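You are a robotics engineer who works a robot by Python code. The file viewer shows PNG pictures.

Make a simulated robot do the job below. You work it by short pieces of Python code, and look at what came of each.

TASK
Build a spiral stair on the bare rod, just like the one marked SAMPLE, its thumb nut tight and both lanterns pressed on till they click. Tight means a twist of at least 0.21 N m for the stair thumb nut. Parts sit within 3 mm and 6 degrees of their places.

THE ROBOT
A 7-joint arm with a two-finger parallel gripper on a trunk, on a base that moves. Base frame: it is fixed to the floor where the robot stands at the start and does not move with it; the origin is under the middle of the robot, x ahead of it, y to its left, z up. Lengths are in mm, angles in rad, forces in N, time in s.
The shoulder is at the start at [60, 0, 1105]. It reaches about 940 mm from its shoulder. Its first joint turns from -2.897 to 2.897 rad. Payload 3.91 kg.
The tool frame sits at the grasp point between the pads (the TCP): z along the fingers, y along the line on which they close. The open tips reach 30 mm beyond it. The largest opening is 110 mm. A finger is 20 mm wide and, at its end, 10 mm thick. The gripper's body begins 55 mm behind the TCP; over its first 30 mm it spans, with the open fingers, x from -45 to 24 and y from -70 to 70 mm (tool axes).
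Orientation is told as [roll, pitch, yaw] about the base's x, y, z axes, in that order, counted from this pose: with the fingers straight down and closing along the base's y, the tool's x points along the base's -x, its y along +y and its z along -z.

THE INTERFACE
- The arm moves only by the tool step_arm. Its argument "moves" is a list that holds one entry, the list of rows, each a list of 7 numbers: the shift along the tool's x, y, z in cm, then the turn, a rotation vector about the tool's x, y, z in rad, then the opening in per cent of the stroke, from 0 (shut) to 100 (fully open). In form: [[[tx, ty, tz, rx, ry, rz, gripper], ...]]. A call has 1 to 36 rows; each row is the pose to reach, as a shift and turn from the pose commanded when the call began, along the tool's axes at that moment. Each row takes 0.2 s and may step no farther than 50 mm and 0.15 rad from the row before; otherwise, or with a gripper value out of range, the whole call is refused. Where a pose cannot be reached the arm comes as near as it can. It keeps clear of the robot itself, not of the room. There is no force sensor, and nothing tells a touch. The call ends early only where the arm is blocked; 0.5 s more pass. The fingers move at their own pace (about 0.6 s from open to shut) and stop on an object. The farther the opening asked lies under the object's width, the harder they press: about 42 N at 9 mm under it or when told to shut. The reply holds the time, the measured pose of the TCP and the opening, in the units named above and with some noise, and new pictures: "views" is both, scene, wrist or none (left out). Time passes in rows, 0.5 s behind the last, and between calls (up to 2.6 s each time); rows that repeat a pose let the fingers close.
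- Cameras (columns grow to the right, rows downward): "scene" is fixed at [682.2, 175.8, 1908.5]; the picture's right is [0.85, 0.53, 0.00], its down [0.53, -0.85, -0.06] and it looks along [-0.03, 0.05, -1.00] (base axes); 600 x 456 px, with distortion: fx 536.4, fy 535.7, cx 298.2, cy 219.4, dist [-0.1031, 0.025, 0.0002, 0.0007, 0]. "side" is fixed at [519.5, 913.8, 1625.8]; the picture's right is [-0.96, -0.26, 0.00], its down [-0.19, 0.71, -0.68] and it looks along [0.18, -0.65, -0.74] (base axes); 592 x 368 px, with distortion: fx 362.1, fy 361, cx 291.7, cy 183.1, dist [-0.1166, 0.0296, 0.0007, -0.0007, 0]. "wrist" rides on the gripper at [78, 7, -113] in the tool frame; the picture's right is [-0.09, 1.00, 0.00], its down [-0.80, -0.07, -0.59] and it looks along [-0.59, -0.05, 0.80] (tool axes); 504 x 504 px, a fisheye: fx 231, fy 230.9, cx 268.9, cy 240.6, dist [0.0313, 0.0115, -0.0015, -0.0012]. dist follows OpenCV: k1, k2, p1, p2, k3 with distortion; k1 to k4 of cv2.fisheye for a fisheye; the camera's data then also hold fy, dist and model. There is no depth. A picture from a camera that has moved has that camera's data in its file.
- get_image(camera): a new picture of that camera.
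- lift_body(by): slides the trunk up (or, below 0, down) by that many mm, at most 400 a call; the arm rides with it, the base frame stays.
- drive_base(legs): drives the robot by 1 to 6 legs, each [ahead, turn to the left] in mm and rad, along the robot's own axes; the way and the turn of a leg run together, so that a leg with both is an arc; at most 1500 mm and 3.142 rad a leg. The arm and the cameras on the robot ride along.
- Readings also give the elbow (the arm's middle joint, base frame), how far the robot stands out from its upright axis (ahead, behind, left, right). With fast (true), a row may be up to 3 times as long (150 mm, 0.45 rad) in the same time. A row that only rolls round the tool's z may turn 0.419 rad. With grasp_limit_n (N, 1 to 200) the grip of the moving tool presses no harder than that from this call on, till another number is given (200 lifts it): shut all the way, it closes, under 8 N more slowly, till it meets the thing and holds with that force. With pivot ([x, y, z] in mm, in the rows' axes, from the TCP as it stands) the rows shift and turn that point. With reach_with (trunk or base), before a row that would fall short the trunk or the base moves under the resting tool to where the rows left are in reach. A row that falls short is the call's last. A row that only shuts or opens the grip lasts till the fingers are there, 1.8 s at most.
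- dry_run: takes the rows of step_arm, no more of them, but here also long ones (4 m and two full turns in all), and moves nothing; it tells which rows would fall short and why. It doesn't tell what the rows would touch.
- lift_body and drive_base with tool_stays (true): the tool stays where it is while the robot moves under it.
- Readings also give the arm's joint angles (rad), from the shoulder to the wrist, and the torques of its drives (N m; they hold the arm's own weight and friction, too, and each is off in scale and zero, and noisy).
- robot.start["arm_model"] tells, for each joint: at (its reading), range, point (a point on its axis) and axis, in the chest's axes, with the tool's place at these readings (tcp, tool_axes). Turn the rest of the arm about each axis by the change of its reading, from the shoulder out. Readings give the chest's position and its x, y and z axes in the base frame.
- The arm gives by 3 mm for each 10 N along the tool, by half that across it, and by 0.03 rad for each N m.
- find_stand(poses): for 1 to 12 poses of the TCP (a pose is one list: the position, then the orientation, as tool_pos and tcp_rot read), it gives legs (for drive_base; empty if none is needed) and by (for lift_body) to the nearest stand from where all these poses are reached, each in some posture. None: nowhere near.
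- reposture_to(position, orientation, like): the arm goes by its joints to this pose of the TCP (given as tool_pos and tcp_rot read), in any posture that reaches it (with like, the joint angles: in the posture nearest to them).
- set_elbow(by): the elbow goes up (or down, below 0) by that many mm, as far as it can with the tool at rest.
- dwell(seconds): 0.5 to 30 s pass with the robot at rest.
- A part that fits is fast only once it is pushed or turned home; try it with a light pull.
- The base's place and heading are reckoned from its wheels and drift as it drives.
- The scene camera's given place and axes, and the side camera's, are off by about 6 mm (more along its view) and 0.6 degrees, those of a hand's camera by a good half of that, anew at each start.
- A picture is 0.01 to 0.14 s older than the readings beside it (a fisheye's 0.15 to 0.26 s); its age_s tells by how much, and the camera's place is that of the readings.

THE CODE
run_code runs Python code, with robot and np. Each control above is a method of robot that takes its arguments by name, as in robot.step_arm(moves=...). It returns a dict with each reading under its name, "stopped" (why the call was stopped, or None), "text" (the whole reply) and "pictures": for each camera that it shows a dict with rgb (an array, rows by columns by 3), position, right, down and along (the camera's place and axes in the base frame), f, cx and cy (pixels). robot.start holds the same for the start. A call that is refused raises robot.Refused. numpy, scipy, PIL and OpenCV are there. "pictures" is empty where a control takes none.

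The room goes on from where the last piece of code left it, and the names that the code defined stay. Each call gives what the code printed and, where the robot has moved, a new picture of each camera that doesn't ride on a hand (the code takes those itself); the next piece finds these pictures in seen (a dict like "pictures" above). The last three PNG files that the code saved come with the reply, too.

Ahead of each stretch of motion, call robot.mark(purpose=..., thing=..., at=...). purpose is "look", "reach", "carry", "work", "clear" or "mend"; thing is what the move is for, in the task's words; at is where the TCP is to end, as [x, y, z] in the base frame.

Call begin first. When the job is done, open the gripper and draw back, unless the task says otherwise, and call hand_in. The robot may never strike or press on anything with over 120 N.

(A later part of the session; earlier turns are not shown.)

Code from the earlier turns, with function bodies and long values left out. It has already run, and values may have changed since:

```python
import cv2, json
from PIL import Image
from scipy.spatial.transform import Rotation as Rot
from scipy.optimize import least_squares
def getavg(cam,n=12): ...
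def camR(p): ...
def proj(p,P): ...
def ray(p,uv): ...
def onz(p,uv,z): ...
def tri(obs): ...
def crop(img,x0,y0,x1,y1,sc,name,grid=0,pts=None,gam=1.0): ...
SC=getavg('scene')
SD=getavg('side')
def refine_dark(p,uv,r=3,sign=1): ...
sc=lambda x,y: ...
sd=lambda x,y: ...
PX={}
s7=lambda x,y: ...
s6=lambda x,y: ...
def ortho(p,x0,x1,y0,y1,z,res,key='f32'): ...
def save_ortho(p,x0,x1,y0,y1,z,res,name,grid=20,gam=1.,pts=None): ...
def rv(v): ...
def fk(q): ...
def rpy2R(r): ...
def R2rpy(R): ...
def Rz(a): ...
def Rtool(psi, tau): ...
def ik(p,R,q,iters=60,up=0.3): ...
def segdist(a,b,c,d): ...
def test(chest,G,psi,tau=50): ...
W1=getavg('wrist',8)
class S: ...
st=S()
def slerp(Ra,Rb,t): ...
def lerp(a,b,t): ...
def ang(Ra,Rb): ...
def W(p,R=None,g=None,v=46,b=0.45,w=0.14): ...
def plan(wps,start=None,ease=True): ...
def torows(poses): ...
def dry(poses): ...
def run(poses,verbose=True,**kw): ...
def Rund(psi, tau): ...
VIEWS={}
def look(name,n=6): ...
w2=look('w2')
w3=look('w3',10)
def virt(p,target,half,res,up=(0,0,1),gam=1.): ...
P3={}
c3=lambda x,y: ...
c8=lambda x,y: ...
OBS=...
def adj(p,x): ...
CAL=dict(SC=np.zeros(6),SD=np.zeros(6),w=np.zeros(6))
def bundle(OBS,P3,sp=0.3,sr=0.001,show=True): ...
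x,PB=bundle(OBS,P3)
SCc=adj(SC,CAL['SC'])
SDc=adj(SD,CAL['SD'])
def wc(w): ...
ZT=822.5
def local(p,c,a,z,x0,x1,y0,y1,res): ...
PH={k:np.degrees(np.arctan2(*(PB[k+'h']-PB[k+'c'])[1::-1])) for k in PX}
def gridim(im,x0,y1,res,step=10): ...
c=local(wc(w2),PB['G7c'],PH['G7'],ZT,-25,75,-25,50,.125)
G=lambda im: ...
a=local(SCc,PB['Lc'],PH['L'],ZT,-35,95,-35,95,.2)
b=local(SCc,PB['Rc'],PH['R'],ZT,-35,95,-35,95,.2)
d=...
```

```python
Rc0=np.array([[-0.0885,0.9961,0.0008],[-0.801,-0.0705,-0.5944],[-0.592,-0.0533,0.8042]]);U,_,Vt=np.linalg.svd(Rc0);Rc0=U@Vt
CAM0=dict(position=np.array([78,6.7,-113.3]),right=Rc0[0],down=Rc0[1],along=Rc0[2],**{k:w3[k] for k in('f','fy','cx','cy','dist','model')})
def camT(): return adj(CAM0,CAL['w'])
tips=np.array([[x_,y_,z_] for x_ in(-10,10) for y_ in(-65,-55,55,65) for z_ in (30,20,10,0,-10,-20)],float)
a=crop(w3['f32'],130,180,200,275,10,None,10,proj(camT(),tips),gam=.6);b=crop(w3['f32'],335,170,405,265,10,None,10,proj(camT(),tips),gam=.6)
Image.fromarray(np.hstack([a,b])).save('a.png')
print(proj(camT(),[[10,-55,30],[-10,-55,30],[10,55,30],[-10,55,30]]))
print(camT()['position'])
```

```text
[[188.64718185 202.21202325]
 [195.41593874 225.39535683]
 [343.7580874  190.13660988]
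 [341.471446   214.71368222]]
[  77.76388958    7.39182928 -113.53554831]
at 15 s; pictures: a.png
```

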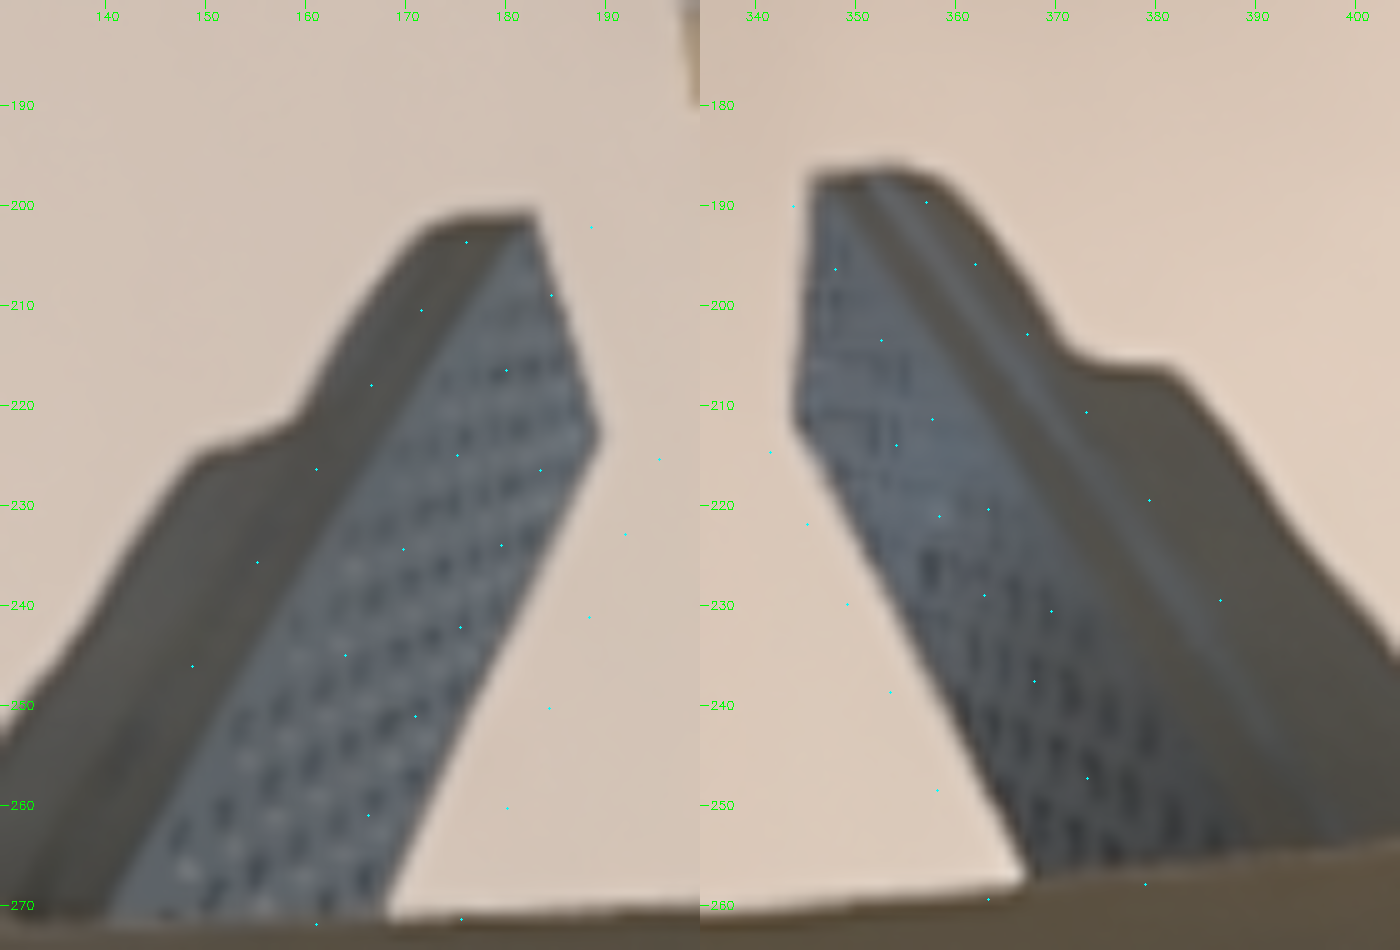

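```python
TAU=45.
UPT=np.array([np.sin(np.radians(TAU)),0,-np.cos(np.radians(TAU))]);FWT=np.array([np.cos(np.radians(TAU)),0,np.sin(np.radians(TAU))])
GA=np.array([-10,0,30.])+10.5*UPT
def pose_for(top,psi,G=GA):
    R=Rtool(psi,TAU); return np.array(top,float)-R@G,R
pc=lambda mm:mm/1.1
p,R=pose_for(PB['G6c']+[0,0,40],268)
ps=plan([W([650,-110,1135],Rund(-10,35),100),W([610,200,1110],Rund(25,0),70),W(p+[0,0,70],R,pc(41),b=40),W(p,R)])
print(len(ps),dry(ps))
robot.mark(purpose='reach',thing='first grey tread',at=[float(v) for v in p])
run(ps); w4=look('w4')
crop(w4['f32'],90,20,450,290,3.5,'a.png',20,proj(wc(w4),[PB[k] for k in PB]))
```

```text
23 every row is in reach
t 20.2 rows 23 pos [699.4, 436.7, 880.3] err [ 0.4 -1.1 -0. ] [-0.003 -0.001  0.001] open 41.8 
  q [-0.641, 0.935, -0.061, 1.639, -0.628, 1.164, -0.525] elb [513.1, 470.8, 1300.5] tq [-0.15, -23.79, -1.17, -4.04, -0.51, 0.69, 0.12] chest [185.4, 282.8, 1104.3]
at 20 s; pictures: scene, side, a.png
```

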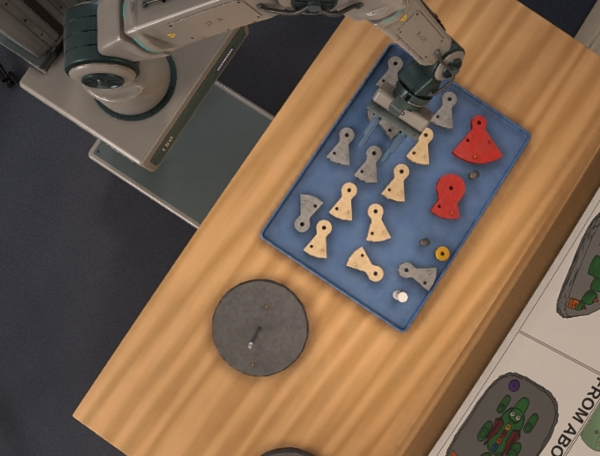

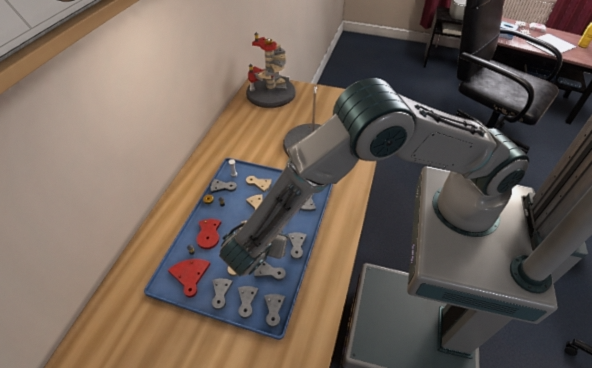

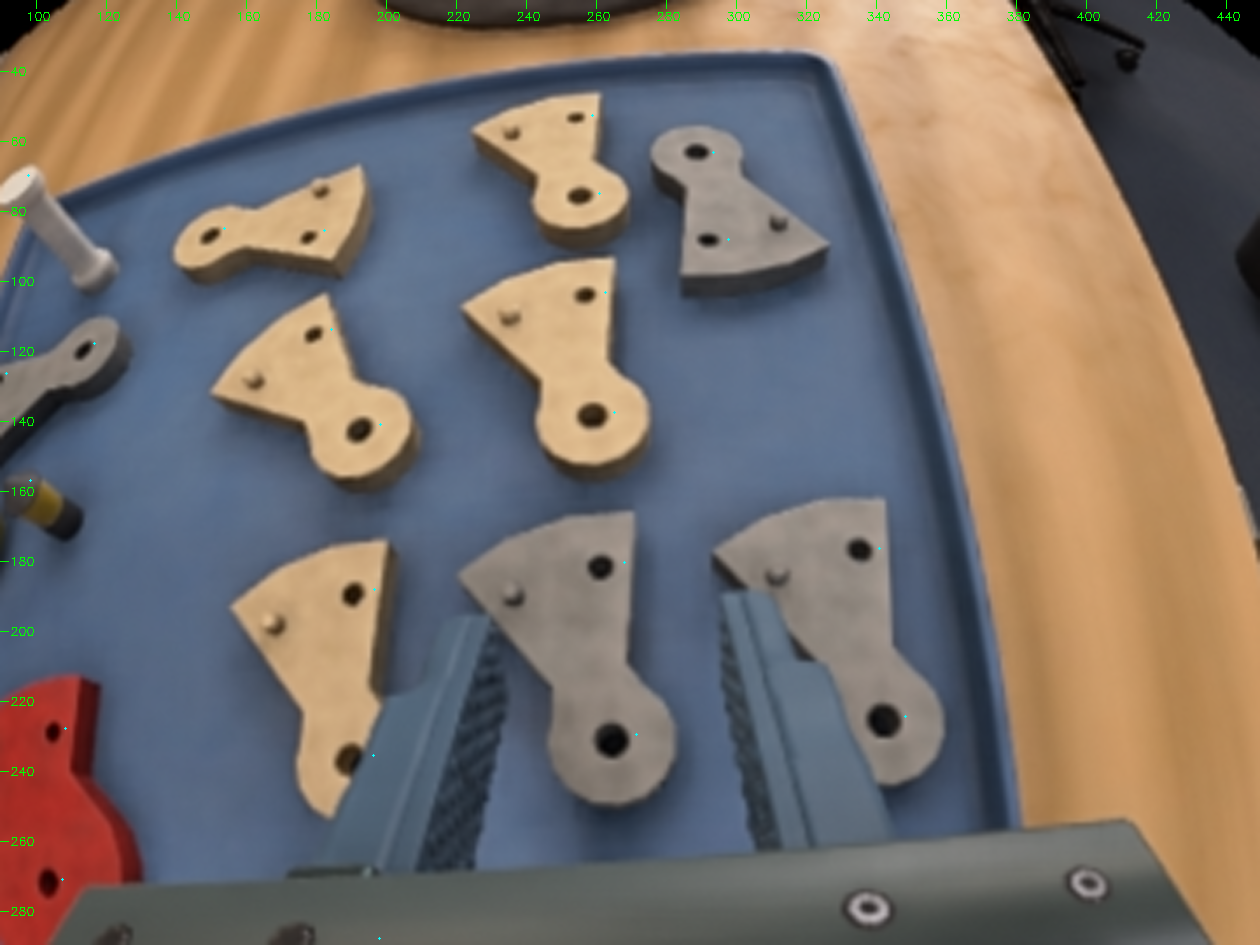

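```python
c35=lambda x,y:(90+x/3.5-.5,20+y/3.5-.5)
def blob(p,uv,r):
    # centre of a dark hole: half-level contour ellipse fit
    g=p['f32'].mean(2);u,v=uv;S_=6;m=int(r*2+3)
    x0,y0=int(round(u))-m,int(round(v))-m
    G=cv2.resize(g[y0:y0+2*m+1,x0:x0+2*m+1].astype(np.float32),None,fx=S_,fy=S_,interpolation=cv2.INTER_CUBIC)
    from scipy.ndimage import map_coordinates
    c=np.array([(u-x0+.5)*S_-.5,(v-y0+.5)*S_-.5])
    for it in range(3):
        pts=[]
        rr=np.arange(0,(r*1.35+1.5)*S_,.5)
        for a in np.linspace(0,2*np.pi,40,endpoint=False):
            pr=map_coordinates(G,[c[1]+rr*np.sin(a),c[0]+rr*np.cos(a)],order=1,mode='nearest')
            d=np.gradient(np.convolve(np.pad(pr,4,'edge'),np.ones(9)/9,'valid')); d[:int(r*.35*S_*2)]=0
            i=d.argmax(); wgt=np.clip(d-0.6*d[i],0,None)*(np.abs(np.arange(len(d))-i)<2*S_); ri=(wgt*rr).sum()/max(wgt.sum(),1e-9)
            pts.append(c+ri*np.array([np.cos(a),np.sin(a)]))
        e=cv2.fitEllipse(np.array(pts,np.float32)); c=np.array(e[0])
    return np.array([(c[0]+.5)/S_-.5+x0,(c[1]+.5)/S_-.5+y0]),np.array(e[1])/S_
for k,uv in {'G6c':(611,740),'G6h':(600,566),'G5c':(884,720),'G5h':(859,549),'T2h':(352,594),'T3c':(592,415),'T3h':(584,295),'T4c':(359,429),'T4h':(313,334),'T5c':(580,196),'T5h':(575,118),'G7c':(696,151),'G7h':(708,240),'T6c':(210,235),'T6h':(308,237),'G8c':(83,349),'Rh':(53,732),'Rc':(48,882)}.items():
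    dist=np.linalg.norm(PB[k]-w4['position']); rr_=(4 if k[-1]=='c' else 3)*231/dist
    c,e=blob(w4,c35(*uv),rr_); print(k,c.round(2),(e*dist/231).round(2),(refine_dark(w4,c35(*uv),int(rr_+2))-c).round(2))
    OBS.append(('w4',k,c))
OBS=[o for o in OBS if not(o[0]=='w1' and o[1]=='G7c')]
x,PB2=bundle(OBS,PB)
for k in ['G6c','G6h','rodtop','rodbase']:print(k,PB2[k].round(2))
crop(w4['f32'],200,180,330,275,10,'a.png',10,gam=.7)
```

```text
G6c [264.28 231.02] [8.27 8.43] [0.09 0.19]
G6h [261.14 181.65] [6.11 6.52] [-0.01  0.07]
G5c [342.18 225.47] [8.27 8.95] [-0.21  0.04]
G5h [335.22 176.71] [5.62 6.62] [-0.07  0.05]
T2h [190.42 189.34] [5.32 6.43] [-0.03  0.06]
T3c [258.8  138.24] [7.15 8.66] [0.08 0.16]
T3h [256.76 103.83] [4.69 6.38] [-0.01  0.09]
T4c [192.24 142.38] [6.49 8.72] [0.11 0.08]
T4h [179.12 115.14] [4.35 6.51] [0.02 0.01]
T5c [255.21  75.52] [5.78 9.03] [0.07 0.02]
T5h [254.07  53.18] [3.7 6.9] [ 0.02 -0.01]
G7c [288.6   62.97] [5.81 8.97] [0.07 0.03]
G7h [291.92  88.16] [4.03 6.9 ] [ 0.02 -0.05]
T6c [149.61  86.94] [4.74 9.19] [ 0.02 -0.  ]
T6h [177.64  87.39] [4.08 6.17] [ 0.03 -0.03]
G8c [113.33 119.74] [4.43 9.02] [ 0.02 -0.03]
Rh [104.67 228.75] [4.67 6.31] [0.   0.01]
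Rc [103.36 271.88] [6.43 8.89] [ 0.06 -0.23]
w1 14 rms 0.09 0.18 T4c
w2 20 rms 0.1 0.25 G5h
w4 18 rms 0.1 0.22 T6h
SC 34 rms 0.09 0.22 G1c
SD 34 rms 0.1 0.29 rodtop
SC [-1.3603e+00 -1.4057e+00 -3.4084e+00 -4.8000e-03 -4.3000e-03  1.8000e-03] 
SD [ 5.2698e+00 -6.4435e+00  1.8378e+00 -6.1000e-03  1.6000e-03  1.3000e-03] 
w [ 5.1957e+00  2.4769e+00 -4.8050e-01 -4.2000e-03  6.1000e-03 -1.0000e-04] [1.3457e+00 8.8520e-01 2.3788e+00 1.7000e-03 1.4000e-03 2.1000e-03]
[[ 1.222e-01  1.364e-01  2.255e-01 -5.000e-04  5.000e-04  5.000e-04]
 [-2.043e-01 -1.397e-01  4.900e-03  1.000e-04  7.000e-04 -2.600e-03]
 [ 1.151e-01  2.600e-02 -2.371e-01  4.000e-04 -1.000e-03  1.400e-03]]
z 822.9678340312357 [1.16029117 1.2166667  2.58560779]
G6c [701.1  427.04 822.97]
G6h [699.6  381.39 822.97]
rodtop [ 691.58    1.21 1038.73]
rodbase [691.01   1.25 828.12]
at 20 s; pictures: a.png
```

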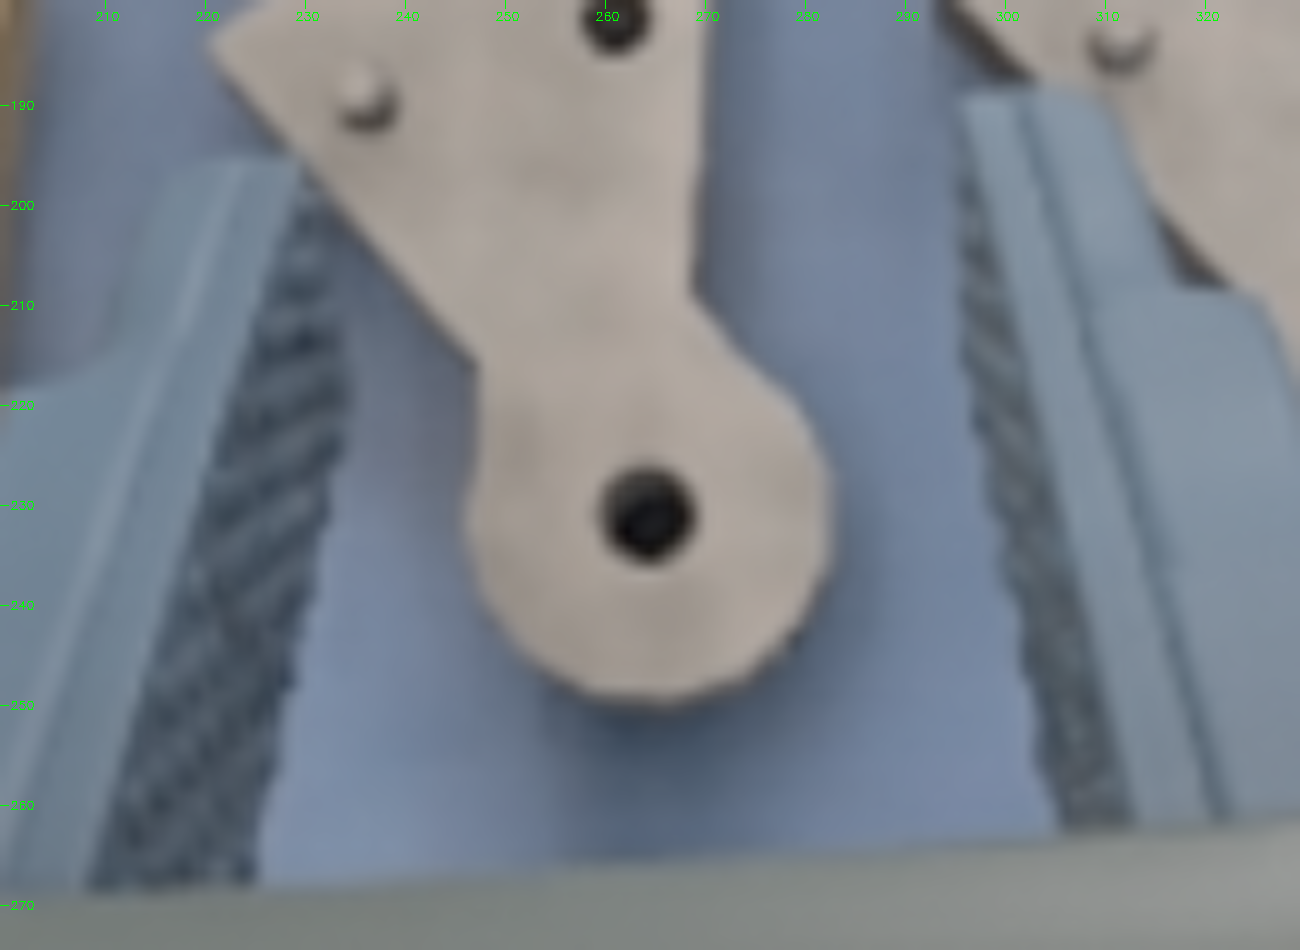

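```python
FOBS=[((10,-1,110),(183,200.6)),((-10,-1,110),(189.7,223)),((10,1,110),(345.2,186.6)),((-10,1,110),(343.6,212)),
((10,-1,41.3),(229.7,195.0)),((-10,-1,41.3),(234.8,218.3)),((10,1,41.3),(295.3,188.3)),((-10,1,41.3),(295.2,213))]
def fres(xw,e):
    P=np.array([[a*(1+e[1]/10),s*(o/2+e[0]),30] for (a,s,o),uv in FOBS]); return (proj(adj(CAM0,xw),P)-np.array([uv for _,uv in FOBS])).ravel()
def bundle(OBS,P3,sp=0.5,sr=0.0015,show=True):
    names=sorted({o[1] for o in OBS}); views=sorted({o[0] for o in OBS}-{'SC','SD'})
    x0=np.r_[CAL['SC'],CAL['SD'],CAL['w'],np.zeros(6*len(views)),np.concatenate([P3[n] for n in names]),0,0]
    off=18+6*len(views)
    grp={v:([names.index(o[1]) for o in OBS if o[0]==v],np.array([o[2] for o in OBS if o[0]==v])) for v in views+['SC','SD']}
    flat=[i for i,n in enumerate(names) if n[0] in 'GTLR' and n[-1] in 'ch']
    def cams(x):
        C={'SC':adj(SC,x[:6]),'SD':adj(SD,x[6:12])}
        for i,v in enumerate(views): C[v]=adj(adj(VIEWS[v],x[12:18]),x[18+6*i:24+6*i])
        return C
    def res(x):
        C=cams(x);X=x[off:-2].reshape(-1,3);r=[]
        for v,(ix,uv) in grp.items(): r.append((proj(C[v],X[ix])-uv).ravel()/.15)
        for j in (0,6): r+=[x[j:j+3]/12,x[j+3:j+6]/.015]
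        r+=[x[12:15]/4,x[15:18]/.006]
        y=x[18:off].reshape(-1,6); r+=[(y[:,:3]/sp).ravel(),(y[:,3:]/sr).ravel()]
        r.append((X[flat,2]-X[flat,2].mean())/.15)
        r+=[fres(x[12:18],x[-2:])/.5,x[-2:]/[2,.5]]
        return np.concatenate(r)
    s=least_squares(res,x0,loss='soft_l1',f_scale=2,x_scale='jac'); x=s.x; C=cams(x);X=x[off:-2].reshape(-1,3)
    sd_=np.sqrt(np.diag(np.linalg.inv(s.jac.T@s.jac)))
    np.set_printoptions(suppress=True,linewidth=160)
    if show:
        for v,(ix,uv) in grp.items(): e=proj(C[v],X[ix])-uv; print(v,len(ix),'rms',np.sqrt((e**2).mean()).round(2),np.abs(e).max().round(2),names[ix[np.abs(e).max(1).argmax()]])
        print('SC',x[:6].round(4),'\nSD',x[6:12].round(4),'\nw',x[12:18].round(4),sd_[12:18].round(4)); print(x[18:off].reshape(-1,6).round(4)); print('z',X[flat,2].mean(),sd_[off:-2].reshape(-1,3)[flat[0]],'finger',x[-2:],fres(x[12:18],x[-2:]).round(1))
    return x,dict(zip(names,X))
x,PB2=bundle(OBS,PB)
for k in ['G6c','G6h','rodtop','rodbase']:print(k,PB2[k].round(2))
print(adj(CAM0,x[12:18])['position'])
for k,w in VIEWS.items():
    p,R,g=w['cmd']; Rw=camR(w).T@Rc0; pw=w['position']-Rw@CAM0['position']
    ch=np.array([185.4,282.7,1103.8]);pf,Rf,_,_=fk(np.array(w['rd']['joint angles']));pf=ch+Rz(-.928)@pf;Rf=Rz(-.928)@Rf
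    print(k,'cam-cmd',(pw-p).round(1),Rot.from_matrix(Rw@R.T).as_rotvec().round(4),'rd-cmd',(np.array(w['rd']['tool_pos'])-p).round(1),Rot.from_matrix(rpy2R(w['rd']['tcp_rot'])@R.T).as_rotvec().round(4),'fk-cmd',(pf-p).round(1),Rot.from_matrix(Rf@R.T).as_rotvec().round(4))
```

```text
w1 14 rms 0.06 0.1 T4c
w2 20 rms 0.07 0.21 rodbase
w4 18 rms 0.06 0.12 T6h
SC 34 rms 0.07 0.21 rodbase
SD 34 rms 0.1 0.3 G8h
SC [ 0.0105  1.4583 -2.6803 -0.0055 -0.0046  0.0028] 
SD [ 2.4823 -5.6018  4.1348 -0.0058  0.0022  0.0021] 
w [ 2.9915  2.0849  4.2556 -0.004   0.0059  0.0011] [0.2959 0.3042 0.9687 0.0014 0.0016 0.0018]
[[ 0.5179  0.3923  0.5321 -0.0012  0.0013  0.0011]
 [-0.5349 -0.6032 -0.1357  0.0002  0.002  -0.0037]
 [ 0.0704 -0.1457 -0.5969  0.0014 -0.0036  0.0011]]
z 818.7438744779641 [0.66852607 0.80033193 1.03959428] finger [ 1.35857058 -0.40643252] [-0.1 -0.5  0.2 -0.2 -0.1  0.1 -0.6 -0.9  0.2 -0.3 -0.3  0.4 -0.1  0.9  0.8  1. ]
G6c [704.03 425.24 818.74]
G6h [702.51 379.5  818.73]
rodtop [ 694.17   -1.78 1035.27]
rodbase [693.67  -1.72 824.33]
[  73.54592742    9.30587739 -111.11445636]
w1 cam-cmd [-0.1 -1.2  0.3] [-0.0008  0.      0.0005] rd-cmd [ 0.4 -0.1  0.2] [ 0.001  -0.001   0.0002] fk-cmd [-0.7  0.3 -1. ] [-0.0001  0.002  -0.0017]
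w2 cam-cmd [ 1.9 -0.2  0.7] [-0.0006  0.0012 -0.0013] rd-cmd [ 1.  -1.7 -0.7] [-0.0023  0.0026 -0.0016] fk-cmd [ 0.7 -1.2 -0.5] [-0.0013  0.0006 -0.0016]
w3 cam-cmd [ 0.5  0.4 -2.4] [ 0.0008 -0.0007 -0.0037] rd-cmd [ 0.4  1.1 -2.1] [-0.0001 -0.0005 -0.0043] fk-cmd [-0.4 -0.3 -2.7] [ 0.0001 -0.0012 -0.0057]
w4 cam-cmd [ 1.5 -1.2  1.5] [-0.0025  0.0015 -0.0013] rd-cmd [ 0.4 -1.1 -0. ] [-0.0026 -0.0006  0.0008] fk-cmd [-0.4 -0.2 -0.2] [-0.0013 -0.0009 -0.0009]
at 20 s; pictures: none, as the robot has not moved
```

```python
CH=np.array([185.4,282.7,1103.8]);CHR=Rz(-.928)
def fuse(w):
    p,R,g=w['cmd']; c=w.get('given',w); Rw=camR(c).T@Rc0; pw=c['position']-Rw@CAM0['position']
    pf,Rf,_,_=fk(np.array(w['rd']['joint angles']));ch=CH.copy()
    if abs(w['rd']['chest position'][2]-CH[2])>1.5: ch[2]=w['rd']['chest position'][2]
    pf=ch+CHR@pf;Rf=CHR@Rf
    Ps=[pw,np.array(w['rd']['tool_pos']),pf,p];Rs=[Rw,rpy2R(w['rd']['tcp_rot']),Rf,R];wt=np.array([.28,.28,.2,.24])
    w['devs']=np.array([np.r_[a-p,Rot.from_matrix(b@R.T).as_rotvec()] for a,b in zip(Ps,Rs)])
    d=wt@w['devs']; return p+d[:3],rv(d[3:])@R
def place_cam(c,p,R):
    q=dict(c);q['position']=p+R@c['position']
    for k in('right','down','along'): q[k]=R@c[k]
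    return q
def refit(w):
    if 'given' not in w: w['given']={k:w[k] for k in('position','right','down','along')}
    p,R=fuse(w); w['pose']=(p,R); q=place_cam(CAM0,p,R)
    for k in('position','right','down','along'): w[k]=q[k]
for w in VIEWS.values(): refit(w)
def look(name,n=6):
    w=getavg('wrist',n); w['cmd']=(st.p.copy(),st.R.copy(),st.g); w['rd']={k:v for k,v in st.last.items() if k!='pictures'}; refit(w); VIEWS[name]=w; return w
x,PB2=bundle(OBS,PB)
CAL['SC']=x[:6];CAL['SD']=x[6:12];CAL['w']=x[12:18];SCc=adj(SC,CAL['SC']);SDc=adj(SD,CAL['SD'])
sh=PB2['T4c']-PB['T4c']
for k in PB:
    PB[k]=PB2[k] if k in PB2 else PB[k]+sh
ZT=PB['G6c'][2]
PH={k:np.degrees(np.arctan2(*(PB[k+'h']-PB[k+'c'])[1::-1])) for k in PX}
for k in ['G6c','G6h','rodtop','rodbase']:print(k,PB[k].round(2))
def meas(w,c0,h0,z,rc=4.2,rh=3.15):
    c=wc(w);out=[]
    for P,r_ in((c0,rc),(h0,rh)):
        uv=proj(c,P)[0];d=np.linalg.norm(P-c['position']);uv=refine_dark(w,uv,int(r_*231/d+2.5));uv,e=blob(w,uv,r_*231/d);out.append(onz(c,uv,z)[0])
    return out[0],out[1],np.linalg.norm(out[1]-out[0]),np.degrees(np.arctan2(*(out[1]-out[0])[1::-1]))
ims=[]
for k in['G6','G5','T3','T4','T5','G7']:
    c,h,d,a=meas(w4,PB[k+'c'],PB[k+'h'],ZT);print(k,c.round(2),round(d,2),round(a,2),(wc(w4)['position']-c)@Rz(a))
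    ims.append(gridim(local(wc(w4),c,a,ZT,28,52,12,36,.06),28,36,.06,2))
Image.fromarray(np.vstack([np.hstack(ims[:3]),np.hstack(ims[3:])])).save('a.png')
c,h,d,a=meas(w4,PB['G6c'],PB['G6h'],ZT)
Image.fromarray(gridim(local(wc(w4),c,a,ZT,-25,75,-25,50,.08),-25,50,.08,5)).save('b.png')
```

```text
w1 14 rms 0.05 0.11 T3c
w2 20 rms 0.07 0.21 rodbase
w4 18 rms 0.06 0.12 T6h
SC 34 rms 0.07 0.21 rodbase
SD 34 rms 0.09 0.3 G8h
SC [-0.8015  1.1261 -3.7968 -0.0052 -0.0045  0.003 ] 
SD [ 2.9449 -4.6357  2.4743 -0.0057  0.0025  0.0022] 
w [ 2.9301  2.2914  3.7466 -0.0031  0.0061  0.0012] [0.292  0.3037 0.966  0.0014 0.0015 0.0017]
[[ 0.2494  0.0439  0.283  -0.0005  0.0006  0.0003]
 [-0.2766 -0.4906 -0.0835 -0.0003  0.0021 -0.0031]
 [-0.1904 -0.1104 -0.5652  0.0016 -0.0031  0.0018]]
z 817.8271967802177 [0.66491259 0.78317724 1.02359881] finger [ 1.48686295 -0.37615377] [ 0.  -0.5  0.3 -0.1 -0.1  0.1 -0.7 -0.9  0.1 -0.3 -0.4  0.5  0.1  0.9  0.9  1. ]
G6c [703.25 425.82 817.84]
G6h [701.72 380.   817.82]
rodtop [ 693.31   -2.08 1034.73]
rodbase [692.8   -1.95 823.45]
G6 [702.52 426.44 817.84] 45.67 -91.85 [-37.7079578  -12.60719573 193.85906573]
G5 [634.62 428.75 817.84] 45.96 -91.92 [-37.66258736  55.27383643 193.85906573]
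T3 [699.21 333.78 817.84] 45.65 -91.9 [-130.41016849  -12.41446945  193.85906573]
T4 [767.44 325.57 817.84] 45.4 -67.23 [-157.67118808  -16.58526176  193.85906573]
T5 [696.04 241.6  817.84] 45.63 -92.13 [-222.60356089  -13.17398147  193.85906573]
G7 [654.64 223.85 817.84] 45.7 86.46 [242.47841092 -21.54037399 193.85906573]
at 20 s; pictures: a.png, b.png
```

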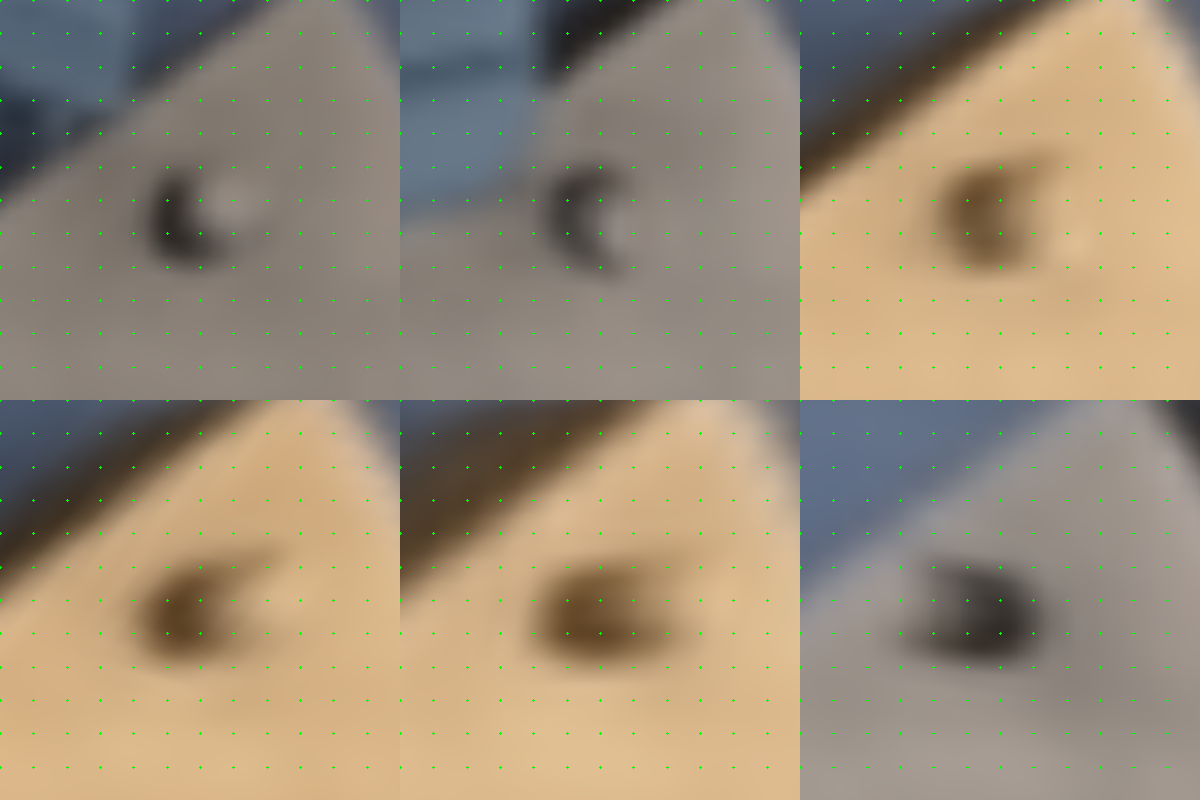

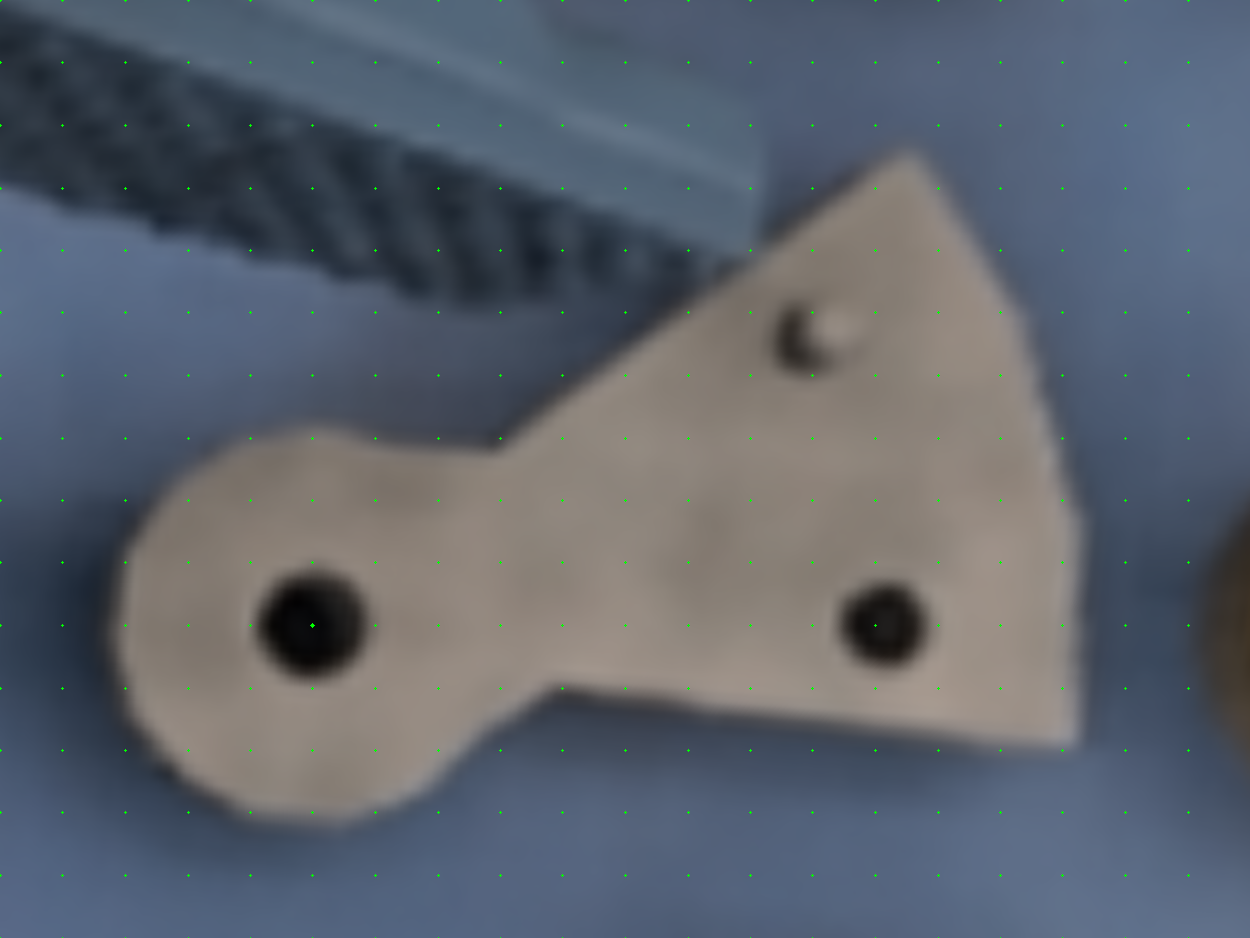

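```python
def corrected(w,p,R):
    # command that brings the hand to the wanted pose, given the offset seen at view w
    pe,Re=w['pose'];pcm,Rcm,_=w['cmd']; return p-(pe-pcm),R
def descend_close(p,R,width,g_open=None,via=None,**kw):
    ws=([W(via,R,g_open,v=30,b=8)] if via is not None else [])+[W(p+[0,0,14],R,g_open,v=30,b=6),W(p,R,v=12)]
    ps=plan(ws); ps+=[ps[-1],(p,R,pc(max(width-11,0)))]; ps+=[ps[-1]]
    return run(ps,**kw)
def inhand(w,c0,h0,ztool,rc=4.2,rh=3.15):
    # hub and peg hole in the tool frame, on the plane UPT.x=ztool
    c=camT();out=[];uvs=[]
    for P,r_ in((c0,rc),(h0,rh)):
        uv=proj(c,P)[0];d=np.linalg.norm(P-c['position']);uv=refine_dark(w,uv,int(r_*231/d+2.5));uv,e=blob(w,uv,r_*231/d)
        rr=ray(c,uv)[0];t=(ztool-UPT@c['position'])/(UPT@rr);out.append(c['position']+t*rr);uvs.append(uv)
    return out[0],out[1],np.array(uvs)
def flu(v): return np.array([FWT@v,-v[1],UPT@v])   # forward, left, up
c,h,d,a=meas(w4,PB['G6c'],PB['G6h'],ZT)
p,R=pose_for(c,a); p,R=corrected(w4,p,R); print(p,R@FWT,R@[0,-1,0])
robot.mark(purpose='reach',thing='first grey tread',at=[float(v) for v in p])
descend_close(p,R,32,g_open=pc(39))
w5=look('w5')
pe,Re=w5['pose']; c0=Re.T@(c-pe);h0=Re.T@(h-pe)
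ct,ht,uv=inhand(w5,c0,h0,UPT@c0);print(flu(c0),flu(h0),flu(GA),'\n',flu(ct),flu(ht),np.linalg.norm(ht-ct),uv); print(w5['devs'].round(4))
crop(w5['f32'],190,120,340,275,7,'a.png',10,uv,gam=.8)
```

```text
[702.51417452 441.24715156 835.25332442] [-0.0322456  -0.99947998  0.        ] [ 0.99947998 -0.0322456   0.        ]
t 22.1 rows 7 pos [702.8, 441.1, 836.2] err [ 0.3 -0.1  0.9] [-0.003 -0.001 -0.002] open 30.2 
  q [-0.644, 1.04, -0.063, 1.583, -0.635, 1.126, -0.494] elb [528.4, 484.0, 1263.8] tq [0.14, -23.83, -1.42, -4.1, -0.4, 0.69, 0.1] chest [185.4, 282.8, 1104.3]
[ 14.24593068   0.52382175 -18.00208302] [ 59.91115627   0.62320802 -18.12333191] [ 14.14213562  -0.         -17.78427125] 
 [ 14.11991526  -0.28345166 -18.00208302] [ 60.08838915   0.93728733 -18.00208302] 45.98468000602021 [[264.37220764 212.97440084]
 [259.01752981 152.92235184]]
[[-0.3369 -1.4624  1.3697 -0.0039  0.0006 -0.0049]
 [ 0.2858 -0.1472  0.9467 -0.0026 -0.0006 -0.0018]
 [-0.1038 -0.2667 -0.5013 -0.0042 -0.0012 -0.0014]
 [ 0.      0.      0.      0.      0.      0.    ]]
at 22 s; pictures: scene, side, a.png
```

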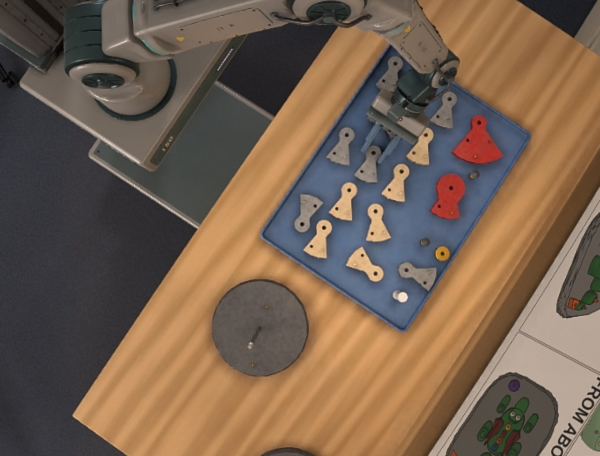

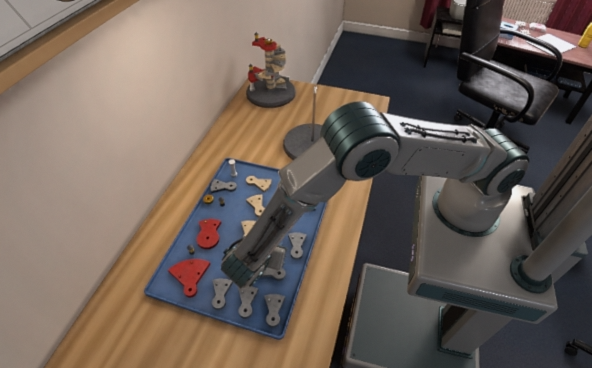

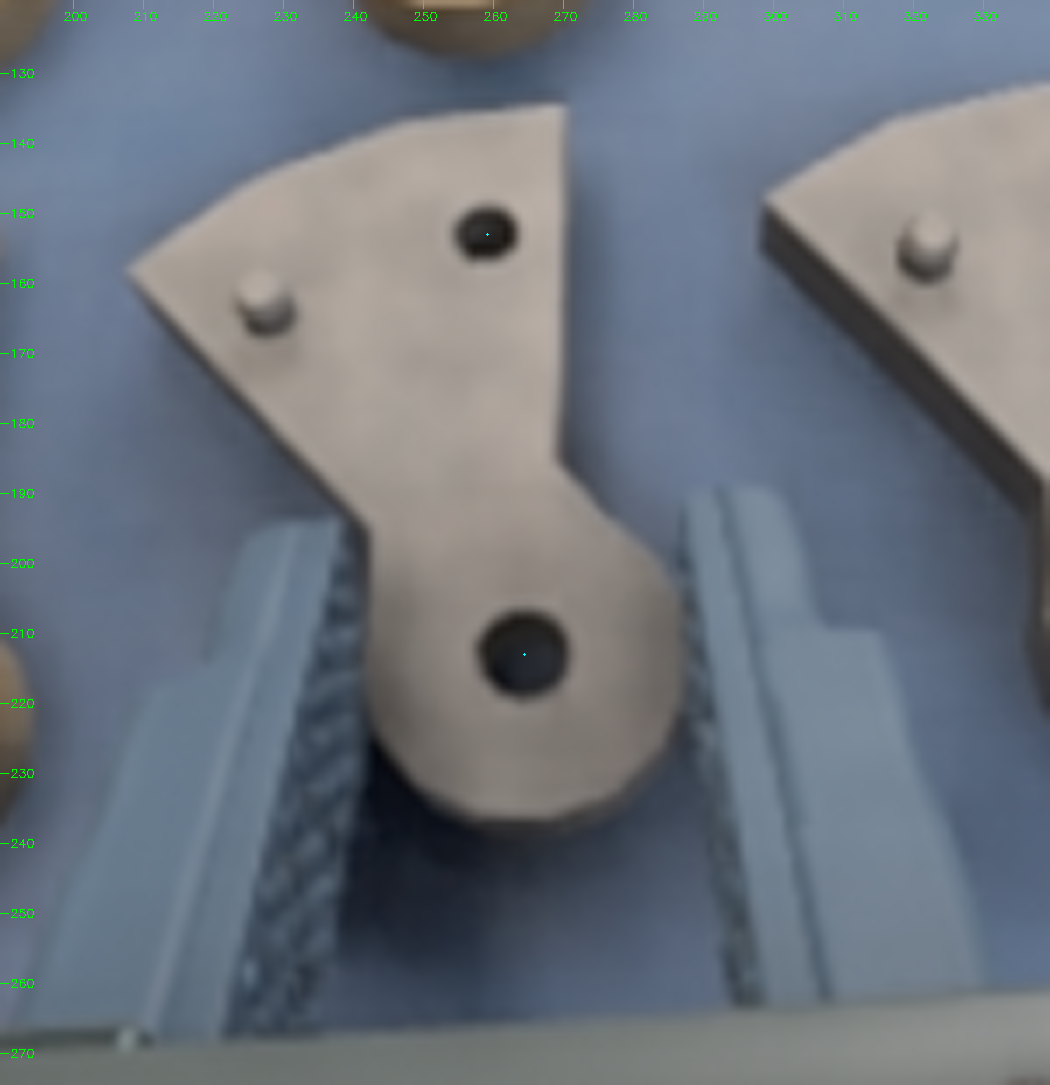

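```python
def add_obs(name,skip=(),maxang=58,show=False):
    w=VIEWS[name];c=wc(w);n=0
    for k in list(PX):
        if k in skip or k in USED: continue
        for s_,r_ in(('c',4.2),('h',3.15)):
            P=PB[k+s_];d=P-c['position'];dist=np.linalg.norm(d)
            if np.degrees(np.arccos(-d[2]/dist))>maxang: continue
            uv=proj(c,P)[0]
            if not(25<uv[0]<480 and 25<uv[1]<250): continue
            if uv[1]>175 and 170<uv[0]<360: continue
            try:
                u2=refine_dark(w,uv,int(r_*231/dist+2.5));u2,e=blob(w,u2,r_*231/dist)
            except Exception as ex: continue
            if np.linalg.norm(u2-uv)<3 and abs(e.max()*dist/231-2*r_)<1.2: OBS.append((name,k+s_,u2));n+=1
    return n
USED={'G6'}
print(add_obs('w5'))
HELD=dict(c=ct,h=ht,uv=uv)
def hand_for(top,phi,held=None):
    held=held or HELD; d=flu(held['h']-held['c']); a=np.degrees(np.arctan2(d[1],d[0]))
    R=Rtool(phi-a,TAU); return np.array(top,float)-R@held['c'],R
ROD=PB['rodtop'].copy();ZB=823.6
def psi_of(R): f=R@FWT; return np.degrees(np.arctan2(f[1],f[0]))%360
def transfer(p1,R1,lift=35,zfly=None,g=None,mid=None,down=14):
    # from the present pose, up, round via psi=180, to p1
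    a0=psi_of(st.R);a1=psi_of(R1)
    if a0>335:a0-=360
    if a1>335:a1-=360
    ws=[W(st.p+[0,0,lift],st.R,v=30,b=14)]
    A=st.p+[0,0,lift];B=p1+[0,0,down]
    m=(A+B)/2 if mid is None else np.array(mid,float); m[2]=zfly if zfly else max(A[2],B[2])+10
    ws+=[W(m,Rtool((a0+a1)/2,TAU),g),W(B,R1,g,b=10),W(p1,R1,v=20)]
    return plan(ws)
phi=104.8
p,R=hand_for(ROD+[0,0,20],phi); p=p+21*R@FWT
ps=transfer(p,R,mid=[660,230,0]);print(len(ps),dry(ps))
robot.mark(purpose='carry',thing='first grey tread',at=[float(v) for v in hand_for([ROD[0],ROD[1],ZB+12],phi)[0]])
run(ps);w6=look('w6')
ct,ht,uv=inhand(w6,HELD['c'],HELD['h'],UPT@HELD['c']);print(flu(ct),flu(ht),uv-HELD['uv']); print(w6['devs'].round(4))
crop(w6['f32'],190,120,340,275,7,'a.png',10,proj(wc(w6),[ROD,PB['rodbase'],PB['peg1']]),gam=.8)
```

```text
9
23 every row is in reach
t 27.2 rows 23 pos [689.9, 4.4, 1071.8] err [-1.5 -0.1 -0.9] [-0.001  0.005  0.002] open 30.2 
  q [0.436, 0.871, -0.492, 1.204, 0.686, 1.899, 0.374] elb [517.4, 129.7, 1324.0] tq [0.38, -24.82, -3.05, -6.29, 0.21, 0.9, 0.05] chest [187.5, 282.8, 1106.2]
[ 15.61063263   0.1643507  -18.00208302] [ 59.97844391   0.94483478 -18.00208302] [[-0.798069   -2.08486938]
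 [-0.00296783  0.12960688]]
[[-0.701   1.6528 -0.7493  0.0003  0.0029  0.0001]
 [-1.5497 -0.1479 -0.9302 -0.0005  0.005   0.002 ]
 [-1.3332  1.2513  0.587   0.0008  0.0051  0.0008]
 [ 0.      0.      0.      0.      0.      0.    ]]
at 27 s; pictures: scene, side, a.png
```

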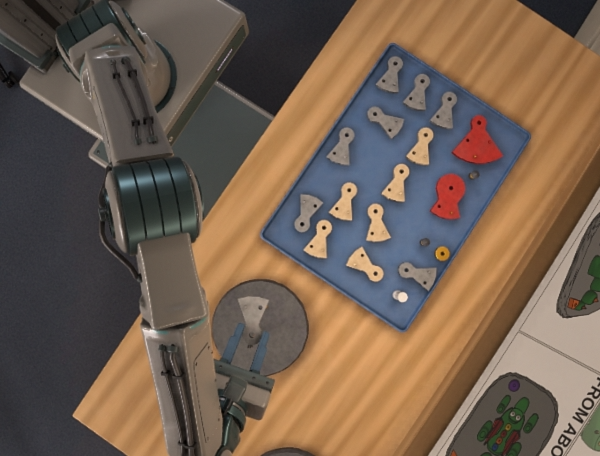

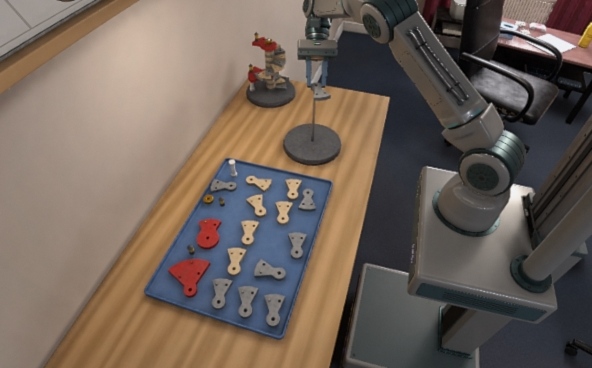

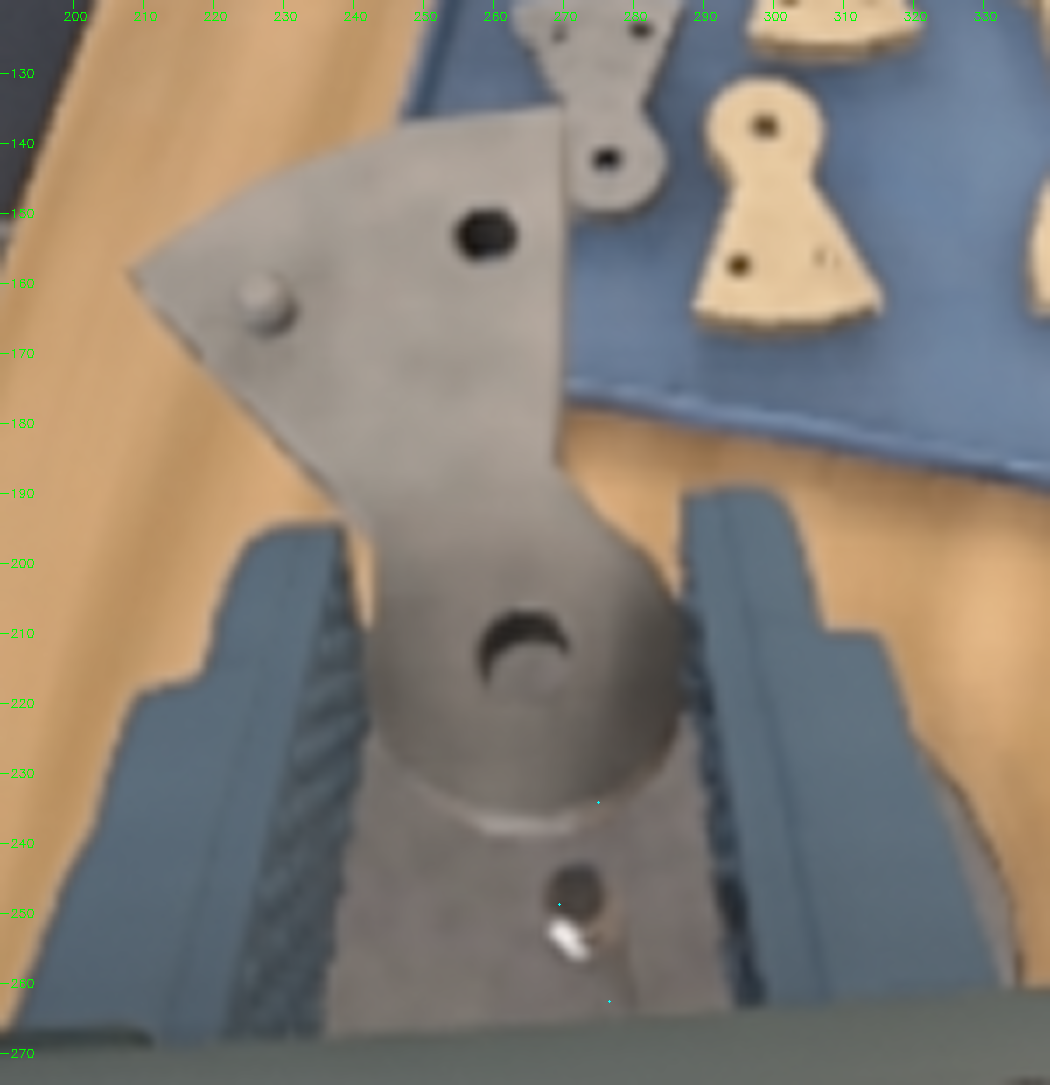

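```python
print(st.last['text'])
print([ (l[3]['chest position'],l[3]['trunk travel left (down, up)'],l[3]['robot x, y, heading']) for l in st.log])
tip,e=blob(w6,(271.6,247.3),4.1);print(tip,e)
OBS.append(('w6','rodtop',tip))
def add_obs(name,skip=(),maxang=58,box=(190,120,345)):
    w=VIEWS[name];c=wc(w);n=0
    for k in list(PX):
        if k in skip or k in USED: continue
        for s_,r_ in(('c',4.2),('h',3.15)):
            P=PB[k+s_];d=P-c['position'];dist=np.linalg.norm(d)
            if np.degrees(np.arccos(-d[2]/dist))>maxang: continue
            uv=proj(c,P)[0]
            if not(25<uv[0]<480 and 25<uv[1]<245): continue
            if uv[1]>175 and 170<uv[0]<360: continue
            try:
                u2=refine_dark(w,uv,int(r_*231/dist+2.5))
                if dist<260: u2,e=blob(w,u2,r_*231/dist)
                else: u2=refine_dark(w,u2,int(r_*231/dist+2))
            except Exception as ex: continue
            g=w['f32'].mean(2); y_,x_=int(round(u2[1])),int(round(u2[0]))
            if np.linalg.norm(u2-uv)<3.5 and g[y_,x_]<0.6*np.median(g[y_-7:y_+8,x_-7:x_+8]): OBS.append((name,k+s_,u2));n+=1
    return n
print(add_obs('w6'))
x,PB2=bundle(OBS,PB)
for k in ['G6c','G6h','rodtop','rodbase']:print(k,PB2[k].round(2))
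crop(w6['f32'],130,40,450,275,4,'a.png',20,[o[2] for o in OBS if o[0]=='w6'],gam=.8)
```

```text
t: 27.2
tool_pos: [689.9, 4.4, 1071.8]
tcp_rot: [-0.007, 0.786, -1.342]
opening: 30.2
joint angles: [0.436, 0.871, -0.492, 1.204, 0.686, 1.899, 0.374]
joint torques: [0.38, -24.82, -3.05, -6.29, 0.21, 0.9, 0.05]
elbow: [517.4, 129.7, 1324.0]
joints allow a turn about the tool's z of: [2.618, -4.538]
trunk travel left (down, up): [-550.0, 60.0]
robot x, y, heading: [184.2, 284.4, -0.02]
stands out: [605.0, 258.0, 258.0, 476.0]
chest position: [187.5, 282.8, 1106.2]
chest axes: [[0.9999, -0.0166, -0.0001], [0.0166, 0.9999, 0.0002], [0.0001, -0.0002, 1.0]]
[([185.3, 282.7, 1103.8], [-550.0, 60.0], [184.2, 284.4, -0.022]), ([185.4, 282.4, 1103.8], [-550.0, 60.0], [184.2, 284.4, -0.02]), ([185.4, 282.8, 1104.3], [-550.0, 60.0], [184.2, 284.4, -0.022]), ([185.4, 282.8, 1104.3], [-550.0, 60.0], [184.2, 284.4, -0.022]), ([187.5, 282.8, 1106.2], [-550.0, 60.0], [184.2, 284.4, -0.02])]
[271.72349675 247.4044838 ] [8.42772865 8.77408155]
18
w1 14 rms 0.06 0.14 T4c
w2 20 rms 0.07 0.24 rodbase
w4 18 rms 0.05 0.11 T6h
w5 9 rms 0.05 0.1 G7h
w6 19 rms 0.06 0.13 T3c
SC 34 rms 0.07 0.23 rodbase
SD 34 rms 0.1 0.39 rodtop
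SC [ 1.2386  1.8242 -1.7867 -0.0041 -0.0058  0.0012] 
SD [ 3.2707 -3.3706  4.1602 -0.005   0.0019  0.0005] 
w [ 3.2046  2.5012  4.3866 -0.0013  0.0047  0.0013] [0.2525 0.2579 0.8119 0.0011 0.0012 0.0015]
[[ 0.4663  0.0792  0.2289 -0.0009  0.0021 -0.0011]
 [ 0.3103 -0.5419  0.2614 -0.001   0.0051 -0.0045]
 [-0.1103  0.2286 -0.7188  0.0005 -0.0019  0.0001]
 [ 0.0767 -0.5891  0.4004  0.0001 -0.0009  0.0012]
 [-0.3969  0.3621 -0.4831  0.0021 -0.0011  0.0034]]
z 817.807390436846 [0.56272624 0.69061009 0.72906403] finger [ 1.34740285 -0.42572994] [-0.1 -0.5  0.1 -0.1 -0.1  0.  -0.6 -1.   0.1 -0.3 -0.3  0.4 -0.1  0.9  0.8  1. ]
G6c [703.   426.29 817.82]
G6h [701.55 380.56 817.8 ]
rodtop [ 694.25   -0.91 1034.3 ]
rodbase [693.36  -0.74 823.53]
at 27 s; pictures: a.png
```

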